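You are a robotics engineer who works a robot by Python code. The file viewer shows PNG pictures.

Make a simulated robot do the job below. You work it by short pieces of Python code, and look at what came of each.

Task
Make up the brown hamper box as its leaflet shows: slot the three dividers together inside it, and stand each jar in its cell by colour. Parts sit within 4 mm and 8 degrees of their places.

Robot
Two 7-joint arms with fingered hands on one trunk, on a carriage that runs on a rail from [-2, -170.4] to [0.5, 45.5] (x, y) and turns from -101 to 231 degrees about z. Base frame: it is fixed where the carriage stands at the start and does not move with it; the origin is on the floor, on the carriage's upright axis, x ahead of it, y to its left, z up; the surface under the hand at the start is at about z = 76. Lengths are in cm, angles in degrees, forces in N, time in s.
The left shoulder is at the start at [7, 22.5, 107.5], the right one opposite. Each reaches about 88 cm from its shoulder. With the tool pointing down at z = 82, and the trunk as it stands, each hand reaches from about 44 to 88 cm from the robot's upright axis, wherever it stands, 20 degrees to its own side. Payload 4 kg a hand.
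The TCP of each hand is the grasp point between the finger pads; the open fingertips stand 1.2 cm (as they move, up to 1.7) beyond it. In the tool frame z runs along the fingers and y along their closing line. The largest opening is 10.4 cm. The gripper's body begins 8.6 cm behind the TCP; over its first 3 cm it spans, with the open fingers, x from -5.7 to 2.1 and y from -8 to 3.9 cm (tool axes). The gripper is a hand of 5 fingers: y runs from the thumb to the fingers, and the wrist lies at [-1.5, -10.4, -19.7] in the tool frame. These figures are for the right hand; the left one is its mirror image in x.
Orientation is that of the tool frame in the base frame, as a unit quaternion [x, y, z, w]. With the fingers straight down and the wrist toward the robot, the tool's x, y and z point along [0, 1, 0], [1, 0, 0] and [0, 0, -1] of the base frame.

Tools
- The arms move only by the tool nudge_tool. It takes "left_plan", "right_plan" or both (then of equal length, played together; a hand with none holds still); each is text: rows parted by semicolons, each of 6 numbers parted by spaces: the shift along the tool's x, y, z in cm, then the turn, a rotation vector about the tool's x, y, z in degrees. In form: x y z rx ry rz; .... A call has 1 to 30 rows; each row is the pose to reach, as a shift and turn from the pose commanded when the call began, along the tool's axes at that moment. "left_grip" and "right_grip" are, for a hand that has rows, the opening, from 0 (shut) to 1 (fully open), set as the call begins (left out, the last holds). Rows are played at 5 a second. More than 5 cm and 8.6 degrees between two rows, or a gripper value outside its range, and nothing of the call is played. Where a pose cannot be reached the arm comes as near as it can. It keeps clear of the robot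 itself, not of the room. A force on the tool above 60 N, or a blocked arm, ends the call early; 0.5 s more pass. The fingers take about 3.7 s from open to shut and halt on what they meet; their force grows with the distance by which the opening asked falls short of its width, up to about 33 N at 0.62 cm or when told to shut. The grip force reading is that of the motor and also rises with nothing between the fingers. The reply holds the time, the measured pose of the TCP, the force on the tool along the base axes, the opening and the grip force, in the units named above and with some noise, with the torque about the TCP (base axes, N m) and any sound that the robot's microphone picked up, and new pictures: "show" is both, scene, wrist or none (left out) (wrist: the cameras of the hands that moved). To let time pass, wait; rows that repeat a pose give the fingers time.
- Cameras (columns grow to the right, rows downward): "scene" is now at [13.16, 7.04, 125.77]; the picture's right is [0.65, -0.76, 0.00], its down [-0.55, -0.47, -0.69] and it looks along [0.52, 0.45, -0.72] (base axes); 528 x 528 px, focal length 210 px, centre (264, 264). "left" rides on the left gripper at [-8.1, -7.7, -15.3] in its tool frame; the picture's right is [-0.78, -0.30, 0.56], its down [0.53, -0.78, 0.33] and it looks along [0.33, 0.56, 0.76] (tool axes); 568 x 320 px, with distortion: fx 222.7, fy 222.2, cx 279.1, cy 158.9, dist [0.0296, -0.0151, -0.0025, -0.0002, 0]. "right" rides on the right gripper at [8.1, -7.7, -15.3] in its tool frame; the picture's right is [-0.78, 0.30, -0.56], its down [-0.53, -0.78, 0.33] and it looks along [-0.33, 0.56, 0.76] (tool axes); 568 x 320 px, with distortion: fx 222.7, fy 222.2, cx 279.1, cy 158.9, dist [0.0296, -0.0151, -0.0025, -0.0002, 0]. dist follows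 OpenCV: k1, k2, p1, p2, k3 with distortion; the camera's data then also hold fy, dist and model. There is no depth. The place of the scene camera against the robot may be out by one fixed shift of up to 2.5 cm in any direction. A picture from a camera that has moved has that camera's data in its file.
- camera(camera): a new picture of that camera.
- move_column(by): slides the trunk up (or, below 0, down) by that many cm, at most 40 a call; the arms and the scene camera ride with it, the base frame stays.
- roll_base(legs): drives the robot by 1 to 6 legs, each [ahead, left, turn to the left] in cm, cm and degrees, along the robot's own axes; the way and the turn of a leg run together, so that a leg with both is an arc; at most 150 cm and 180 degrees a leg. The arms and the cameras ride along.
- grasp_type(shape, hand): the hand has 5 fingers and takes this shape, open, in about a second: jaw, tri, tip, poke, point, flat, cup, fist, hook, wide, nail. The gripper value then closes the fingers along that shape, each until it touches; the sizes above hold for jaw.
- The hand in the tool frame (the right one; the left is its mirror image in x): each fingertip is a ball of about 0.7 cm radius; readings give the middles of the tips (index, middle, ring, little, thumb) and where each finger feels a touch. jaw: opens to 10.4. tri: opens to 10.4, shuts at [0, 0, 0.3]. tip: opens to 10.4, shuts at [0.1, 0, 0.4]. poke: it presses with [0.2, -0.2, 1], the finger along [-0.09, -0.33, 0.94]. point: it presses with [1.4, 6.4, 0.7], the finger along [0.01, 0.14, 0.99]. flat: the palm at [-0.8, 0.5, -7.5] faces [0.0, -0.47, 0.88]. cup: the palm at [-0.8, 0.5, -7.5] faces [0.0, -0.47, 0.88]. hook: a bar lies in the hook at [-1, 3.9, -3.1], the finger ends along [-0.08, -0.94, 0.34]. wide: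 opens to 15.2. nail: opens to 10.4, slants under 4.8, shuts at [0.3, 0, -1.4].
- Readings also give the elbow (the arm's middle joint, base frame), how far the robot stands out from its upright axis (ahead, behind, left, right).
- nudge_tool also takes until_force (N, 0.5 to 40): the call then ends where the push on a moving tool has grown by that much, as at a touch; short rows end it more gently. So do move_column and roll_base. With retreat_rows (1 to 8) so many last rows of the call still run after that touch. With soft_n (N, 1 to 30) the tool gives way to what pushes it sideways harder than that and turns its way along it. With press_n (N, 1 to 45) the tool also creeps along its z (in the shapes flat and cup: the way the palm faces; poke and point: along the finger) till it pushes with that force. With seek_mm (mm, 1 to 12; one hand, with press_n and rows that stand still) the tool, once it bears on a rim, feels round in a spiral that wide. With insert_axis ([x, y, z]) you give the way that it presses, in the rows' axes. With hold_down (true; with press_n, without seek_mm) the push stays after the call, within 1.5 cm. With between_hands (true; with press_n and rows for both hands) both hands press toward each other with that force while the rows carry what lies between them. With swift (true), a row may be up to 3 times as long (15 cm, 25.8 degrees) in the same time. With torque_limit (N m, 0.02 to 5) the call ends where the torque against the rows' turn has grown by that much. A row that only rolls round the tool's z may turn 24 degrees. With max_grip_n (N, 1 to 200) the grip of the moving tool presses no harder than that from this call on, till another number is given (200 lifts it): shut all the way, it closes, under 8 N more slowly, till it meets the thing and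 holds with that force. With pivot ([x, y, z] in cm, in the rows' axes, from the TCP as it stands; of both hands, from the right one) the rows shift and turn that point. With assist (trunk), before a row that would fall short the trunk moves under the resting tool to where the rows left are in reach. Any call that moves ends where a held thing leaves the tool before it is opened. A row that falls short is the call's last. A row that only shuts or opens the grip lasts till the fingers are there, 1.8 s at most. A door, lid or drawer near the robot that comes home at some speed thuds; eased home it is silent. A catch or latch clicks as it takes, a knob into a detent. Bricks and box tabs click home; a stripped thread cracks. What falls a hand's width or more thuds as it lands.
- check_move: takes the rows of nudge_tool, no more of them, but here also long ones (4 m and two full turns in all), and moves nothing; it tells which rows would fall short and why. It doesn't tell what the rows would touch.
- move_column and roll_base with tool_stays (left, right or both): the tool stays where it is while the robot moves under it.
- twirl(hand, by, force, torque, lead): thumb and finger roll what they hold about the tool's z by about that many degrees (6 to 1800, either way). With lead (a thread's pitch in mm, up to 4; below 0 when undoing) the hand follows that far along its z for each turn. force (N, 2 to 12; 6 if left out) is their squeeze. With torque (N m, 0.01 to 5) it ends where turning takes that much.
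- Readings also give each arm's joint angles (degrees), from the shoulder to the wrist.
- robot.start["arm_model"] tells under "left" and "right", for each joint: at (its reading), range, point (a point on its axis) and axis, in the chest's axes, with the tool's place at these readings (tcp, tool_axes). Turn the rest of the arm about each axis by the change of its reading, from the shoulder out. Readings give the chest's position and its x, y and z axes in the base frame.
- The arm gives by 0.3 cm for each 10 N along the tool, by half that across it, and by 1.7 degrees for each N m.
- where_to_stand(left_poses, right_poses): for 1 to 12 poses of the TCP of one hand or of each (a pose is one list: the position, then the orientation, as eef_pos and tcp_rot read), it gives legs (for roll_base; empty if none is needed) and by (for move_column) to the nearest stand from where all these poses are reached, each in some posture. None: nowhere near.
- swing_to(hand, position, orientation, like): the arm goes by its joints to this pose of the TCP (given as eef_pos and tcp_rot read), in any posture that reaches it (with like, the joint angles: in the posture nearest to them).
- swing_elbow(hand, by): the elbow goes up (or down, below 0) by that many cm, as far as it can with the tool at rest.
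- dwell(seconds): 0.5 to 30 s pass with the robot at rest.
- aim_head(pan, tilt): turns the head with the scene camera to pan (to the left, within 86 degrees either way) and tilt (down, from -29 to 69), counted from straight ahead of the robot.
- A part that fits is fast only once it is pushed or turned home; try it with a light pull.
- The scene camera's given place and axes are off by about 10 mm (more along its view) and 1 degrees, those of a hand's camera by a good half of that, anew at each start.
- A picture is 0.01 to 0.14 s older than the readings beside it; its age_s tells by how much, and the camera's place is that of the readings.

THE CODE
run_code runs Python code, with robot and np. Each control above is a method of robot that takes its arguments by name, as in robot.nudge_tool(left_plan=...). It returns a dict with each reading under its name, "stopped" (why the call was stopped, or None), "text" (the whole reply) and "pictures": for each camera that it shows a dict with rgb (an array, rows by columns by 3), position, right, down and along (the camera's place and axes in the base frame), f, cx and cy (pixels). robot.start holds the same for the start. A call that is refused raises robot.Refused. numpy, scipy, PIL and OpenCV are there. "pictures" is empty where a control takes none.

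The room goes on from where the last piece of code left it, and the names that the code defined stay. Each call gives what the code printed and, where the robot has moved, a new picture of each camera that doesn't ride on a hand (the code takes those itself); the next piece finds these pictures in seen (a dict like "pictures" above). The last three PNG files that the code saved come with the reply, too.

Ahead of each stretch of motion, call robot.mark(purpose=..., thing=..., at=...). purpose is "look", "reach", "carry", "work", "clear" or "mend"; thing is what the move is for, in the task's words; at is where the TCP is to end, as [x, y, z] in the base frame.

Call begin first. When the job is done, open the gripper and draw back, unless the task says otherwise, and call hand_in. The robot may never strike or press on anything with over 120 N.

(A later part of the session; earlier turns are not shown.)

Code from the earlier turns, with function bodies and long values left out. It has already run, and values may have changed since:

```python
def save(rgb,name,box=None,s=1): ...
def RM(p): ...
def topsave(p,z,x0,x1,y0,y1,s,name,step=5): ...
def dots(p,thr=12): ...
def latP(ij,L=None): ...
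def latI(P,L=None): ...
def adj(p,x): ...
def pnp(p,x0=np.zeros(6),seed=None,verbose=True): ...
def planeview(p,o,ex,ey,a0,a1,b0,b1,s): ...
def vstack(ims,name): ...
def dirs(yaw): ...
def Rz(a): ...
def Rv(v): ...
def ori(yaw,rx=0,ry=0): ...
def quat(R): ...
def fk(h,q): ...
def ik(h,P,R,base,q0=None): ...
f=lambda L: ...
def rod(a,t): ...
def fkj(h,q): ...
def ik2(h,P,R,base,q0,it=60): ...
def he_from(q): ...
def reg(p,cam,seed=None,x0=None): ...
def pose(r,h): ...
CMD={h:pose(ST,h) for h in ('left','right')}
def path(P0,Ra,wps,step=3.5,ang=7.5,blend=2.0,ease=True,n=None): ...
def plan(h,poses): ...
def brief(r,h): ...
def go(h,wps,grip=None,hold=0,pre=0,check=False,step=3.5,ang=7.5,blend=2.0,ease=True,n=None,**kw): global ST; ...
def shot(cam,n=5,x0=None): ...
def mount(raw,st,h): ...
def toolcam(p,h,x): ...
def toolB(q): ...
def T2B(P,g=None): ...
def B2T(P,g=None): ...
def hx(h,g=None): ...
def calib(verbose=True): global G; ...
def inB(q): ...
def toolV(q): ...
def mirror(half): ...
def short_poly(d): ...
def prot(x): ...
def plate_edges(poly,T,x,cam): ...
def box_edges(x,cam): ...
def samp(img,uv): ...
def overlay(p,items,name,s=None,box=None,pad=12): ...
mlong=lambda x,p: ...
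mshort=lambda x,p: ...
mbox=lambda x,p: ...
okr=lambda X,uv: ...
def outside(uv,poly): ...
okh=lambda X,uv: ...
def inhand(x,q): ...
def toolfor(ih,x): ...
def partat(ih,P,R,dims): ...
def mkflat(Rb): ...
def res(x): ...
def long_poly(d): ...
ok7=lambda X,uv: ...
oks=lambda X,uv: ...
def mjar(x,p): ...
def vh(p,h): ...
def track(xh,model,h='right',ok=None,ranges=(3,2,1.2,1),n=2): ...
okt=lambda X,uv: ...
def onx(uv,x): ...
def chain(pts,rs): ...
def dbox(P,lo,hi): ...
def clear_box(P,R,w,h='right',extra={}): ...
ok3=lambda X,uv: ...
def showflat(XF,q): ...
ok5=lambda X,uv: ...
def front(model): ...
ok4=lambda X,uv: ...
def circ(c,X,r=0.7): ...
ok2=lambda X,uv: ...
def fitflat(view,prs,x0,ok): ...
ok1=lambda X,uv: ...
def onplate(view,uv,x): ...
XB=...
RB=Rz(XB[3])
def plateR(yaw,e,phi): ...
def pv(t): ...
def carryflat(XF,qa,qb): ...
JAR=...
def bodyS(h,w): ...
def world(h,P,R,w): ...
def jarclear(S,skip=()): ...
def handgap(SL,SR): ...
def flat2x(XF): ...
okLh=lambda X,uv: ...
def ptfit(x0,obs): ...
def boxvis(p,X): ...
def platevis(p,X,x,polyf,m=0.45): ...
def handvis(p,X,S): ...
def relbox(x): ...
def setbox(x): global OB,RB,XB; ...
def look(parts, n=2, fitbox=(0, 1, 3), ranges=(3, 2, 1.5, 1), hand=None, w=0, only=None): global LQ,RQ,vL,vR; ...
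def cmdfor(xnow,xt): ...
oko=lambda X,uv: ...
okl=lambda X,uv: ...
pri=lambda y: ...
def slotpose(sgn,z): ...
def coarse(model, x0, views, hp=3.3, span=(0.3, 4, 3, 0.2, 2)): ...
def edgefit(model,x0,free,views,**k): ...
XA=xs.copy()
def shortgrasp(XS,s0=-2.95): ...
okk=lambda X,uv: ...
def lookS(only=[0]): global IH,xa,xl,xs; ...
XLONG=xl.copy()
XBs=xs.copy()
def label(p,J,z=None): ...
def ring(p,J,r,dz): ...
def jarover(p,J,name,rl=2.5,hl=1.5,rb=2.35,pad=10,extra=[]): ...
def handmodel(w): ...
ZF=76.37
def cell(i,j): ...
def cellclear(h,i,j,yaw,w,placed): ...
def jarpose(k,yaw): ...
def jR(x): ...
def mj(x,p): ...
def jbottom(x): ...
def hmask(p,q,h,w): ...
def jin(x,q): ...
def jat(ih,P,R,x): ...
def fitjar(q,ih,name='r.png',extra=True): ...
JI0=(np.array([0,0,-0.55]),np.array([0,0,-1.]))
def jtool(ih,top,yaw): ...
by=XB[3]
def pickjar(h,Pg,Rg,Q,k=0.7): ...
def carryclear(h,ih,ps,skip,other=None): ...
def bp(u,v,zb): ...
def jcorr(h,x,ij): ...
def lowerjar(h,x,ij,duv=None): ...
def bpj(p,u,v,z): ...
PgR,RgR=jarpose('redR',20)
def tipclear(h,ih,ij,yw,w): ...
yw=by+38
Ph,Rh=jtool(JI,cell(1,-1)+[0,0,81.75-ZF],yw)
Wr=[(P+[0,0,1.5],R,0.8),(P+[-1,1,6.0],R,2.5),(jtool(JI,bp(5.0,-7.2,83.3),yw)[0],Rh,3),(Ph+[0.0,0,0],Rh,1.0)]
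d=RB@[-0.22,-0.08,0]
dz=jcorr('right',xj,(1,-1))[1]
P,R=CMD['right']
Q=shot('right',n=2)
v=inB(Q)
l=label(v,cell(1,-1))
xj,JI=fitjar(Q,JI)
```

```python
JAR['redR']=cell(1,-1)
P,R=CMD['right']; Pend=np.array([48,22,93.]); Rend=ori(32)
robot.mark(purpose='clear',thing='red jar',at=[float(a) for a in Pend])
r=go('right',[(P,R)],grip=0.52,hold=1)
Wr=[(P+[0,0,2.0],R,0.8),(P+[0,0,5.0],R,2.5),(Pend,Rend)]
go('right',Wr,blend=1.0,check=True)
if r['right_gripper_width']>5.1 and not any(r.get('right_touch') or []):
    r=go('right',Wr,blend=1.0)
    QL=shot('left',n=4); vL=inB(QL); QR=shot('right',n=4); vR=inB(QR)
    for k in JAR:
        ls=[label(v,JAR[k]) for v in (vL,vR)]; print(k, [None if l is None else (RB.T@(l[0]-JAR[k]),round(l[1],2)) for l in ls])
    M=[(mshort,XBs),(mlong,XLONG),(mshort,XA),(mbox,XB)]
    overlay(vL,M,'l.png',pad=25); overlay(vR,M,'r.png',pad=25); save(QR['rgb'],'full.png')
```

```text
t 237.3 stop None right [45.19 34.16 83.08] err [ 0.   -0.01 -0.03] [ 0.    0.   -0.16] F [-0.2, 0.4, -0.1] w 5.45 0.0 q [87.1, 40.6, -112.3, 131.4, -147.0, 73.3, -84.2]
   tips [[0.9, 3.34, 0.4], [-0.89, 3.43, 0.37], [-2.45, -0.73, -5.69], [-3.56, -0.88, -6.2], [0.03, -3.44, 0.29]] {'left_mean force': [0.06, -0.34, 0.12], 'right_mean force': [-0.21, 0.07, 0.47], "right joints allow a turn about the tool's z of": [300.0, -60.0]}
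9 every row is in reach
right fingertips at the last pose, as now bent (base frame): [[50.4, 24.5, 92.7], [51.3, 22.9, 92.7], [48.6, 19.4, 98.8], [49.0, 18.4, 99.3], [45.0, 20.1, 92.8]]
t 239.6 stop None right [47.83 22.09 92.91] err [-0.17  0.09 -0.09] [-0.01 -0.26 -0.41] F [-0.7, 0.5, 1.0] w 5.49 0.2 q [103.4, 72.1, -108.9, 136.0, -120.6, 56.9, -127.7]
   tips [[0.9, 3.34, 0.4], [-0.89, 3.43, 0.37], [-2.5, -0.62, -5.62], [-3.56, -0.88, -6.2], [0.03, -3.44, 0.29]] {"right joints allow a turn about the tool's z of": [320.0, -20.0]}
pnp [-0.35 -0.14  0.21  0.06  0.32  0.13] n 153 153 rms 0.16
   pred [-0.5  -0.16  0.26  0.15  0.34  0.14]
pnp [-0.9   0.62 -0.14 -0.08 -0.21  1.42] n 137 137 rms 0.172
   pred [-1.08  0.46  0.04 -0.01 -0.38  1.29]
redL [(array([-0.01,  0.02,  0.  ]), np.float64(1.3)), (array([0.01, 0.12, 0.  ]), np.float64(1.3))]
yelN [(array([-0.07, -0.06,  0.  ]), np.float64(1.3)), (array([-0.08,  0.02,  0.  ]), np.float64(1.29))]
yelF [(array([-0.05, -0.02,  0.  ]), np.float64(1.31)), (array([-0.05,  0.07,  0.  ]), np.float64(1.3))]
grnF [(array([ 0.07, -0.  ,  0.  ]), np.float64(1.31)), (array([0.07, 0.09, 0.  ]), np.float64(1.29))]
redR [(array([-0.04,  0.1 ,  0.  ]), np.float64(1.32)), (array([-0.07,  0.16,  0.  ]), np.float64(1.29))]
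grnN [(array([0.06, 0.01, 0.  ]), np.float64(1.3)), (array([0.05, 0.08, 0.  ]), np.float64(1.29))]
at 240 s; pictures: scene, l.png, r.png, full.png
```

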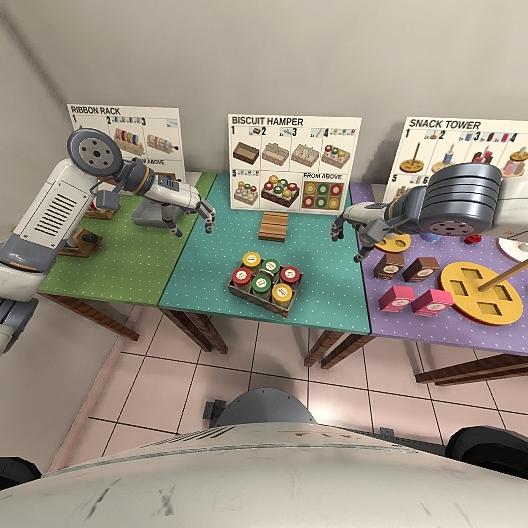

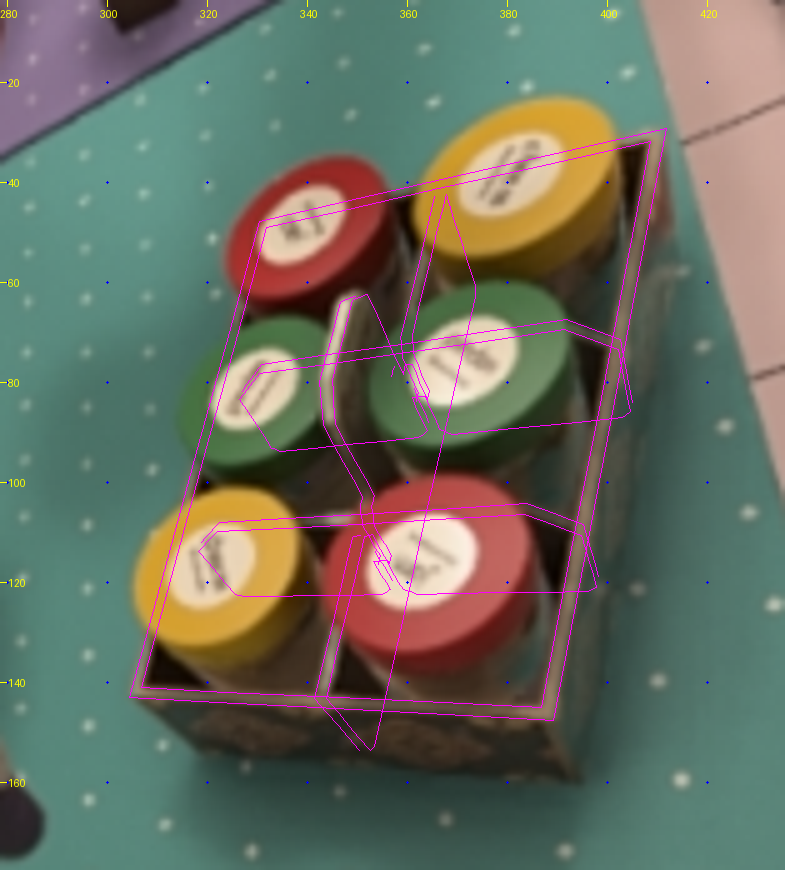

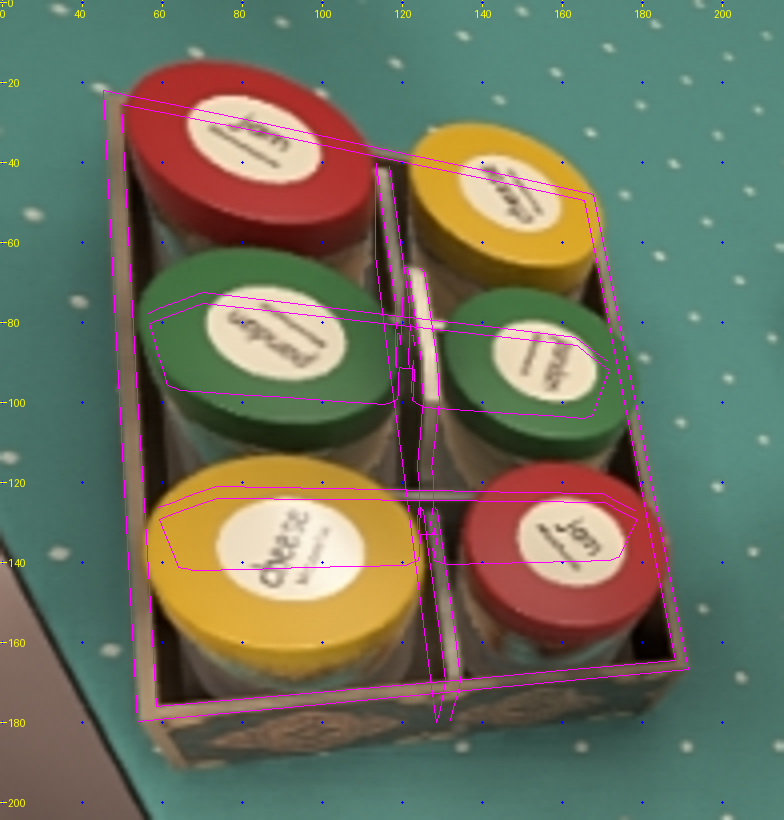

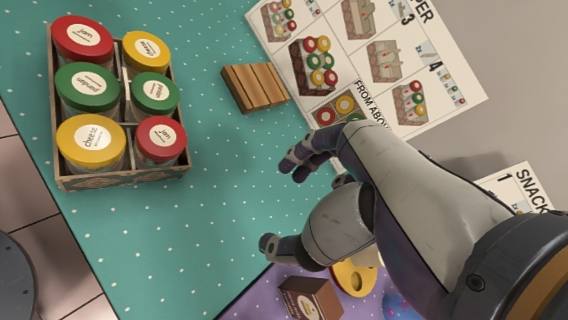

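Request:
hand_in()

```text
Handed in.
```

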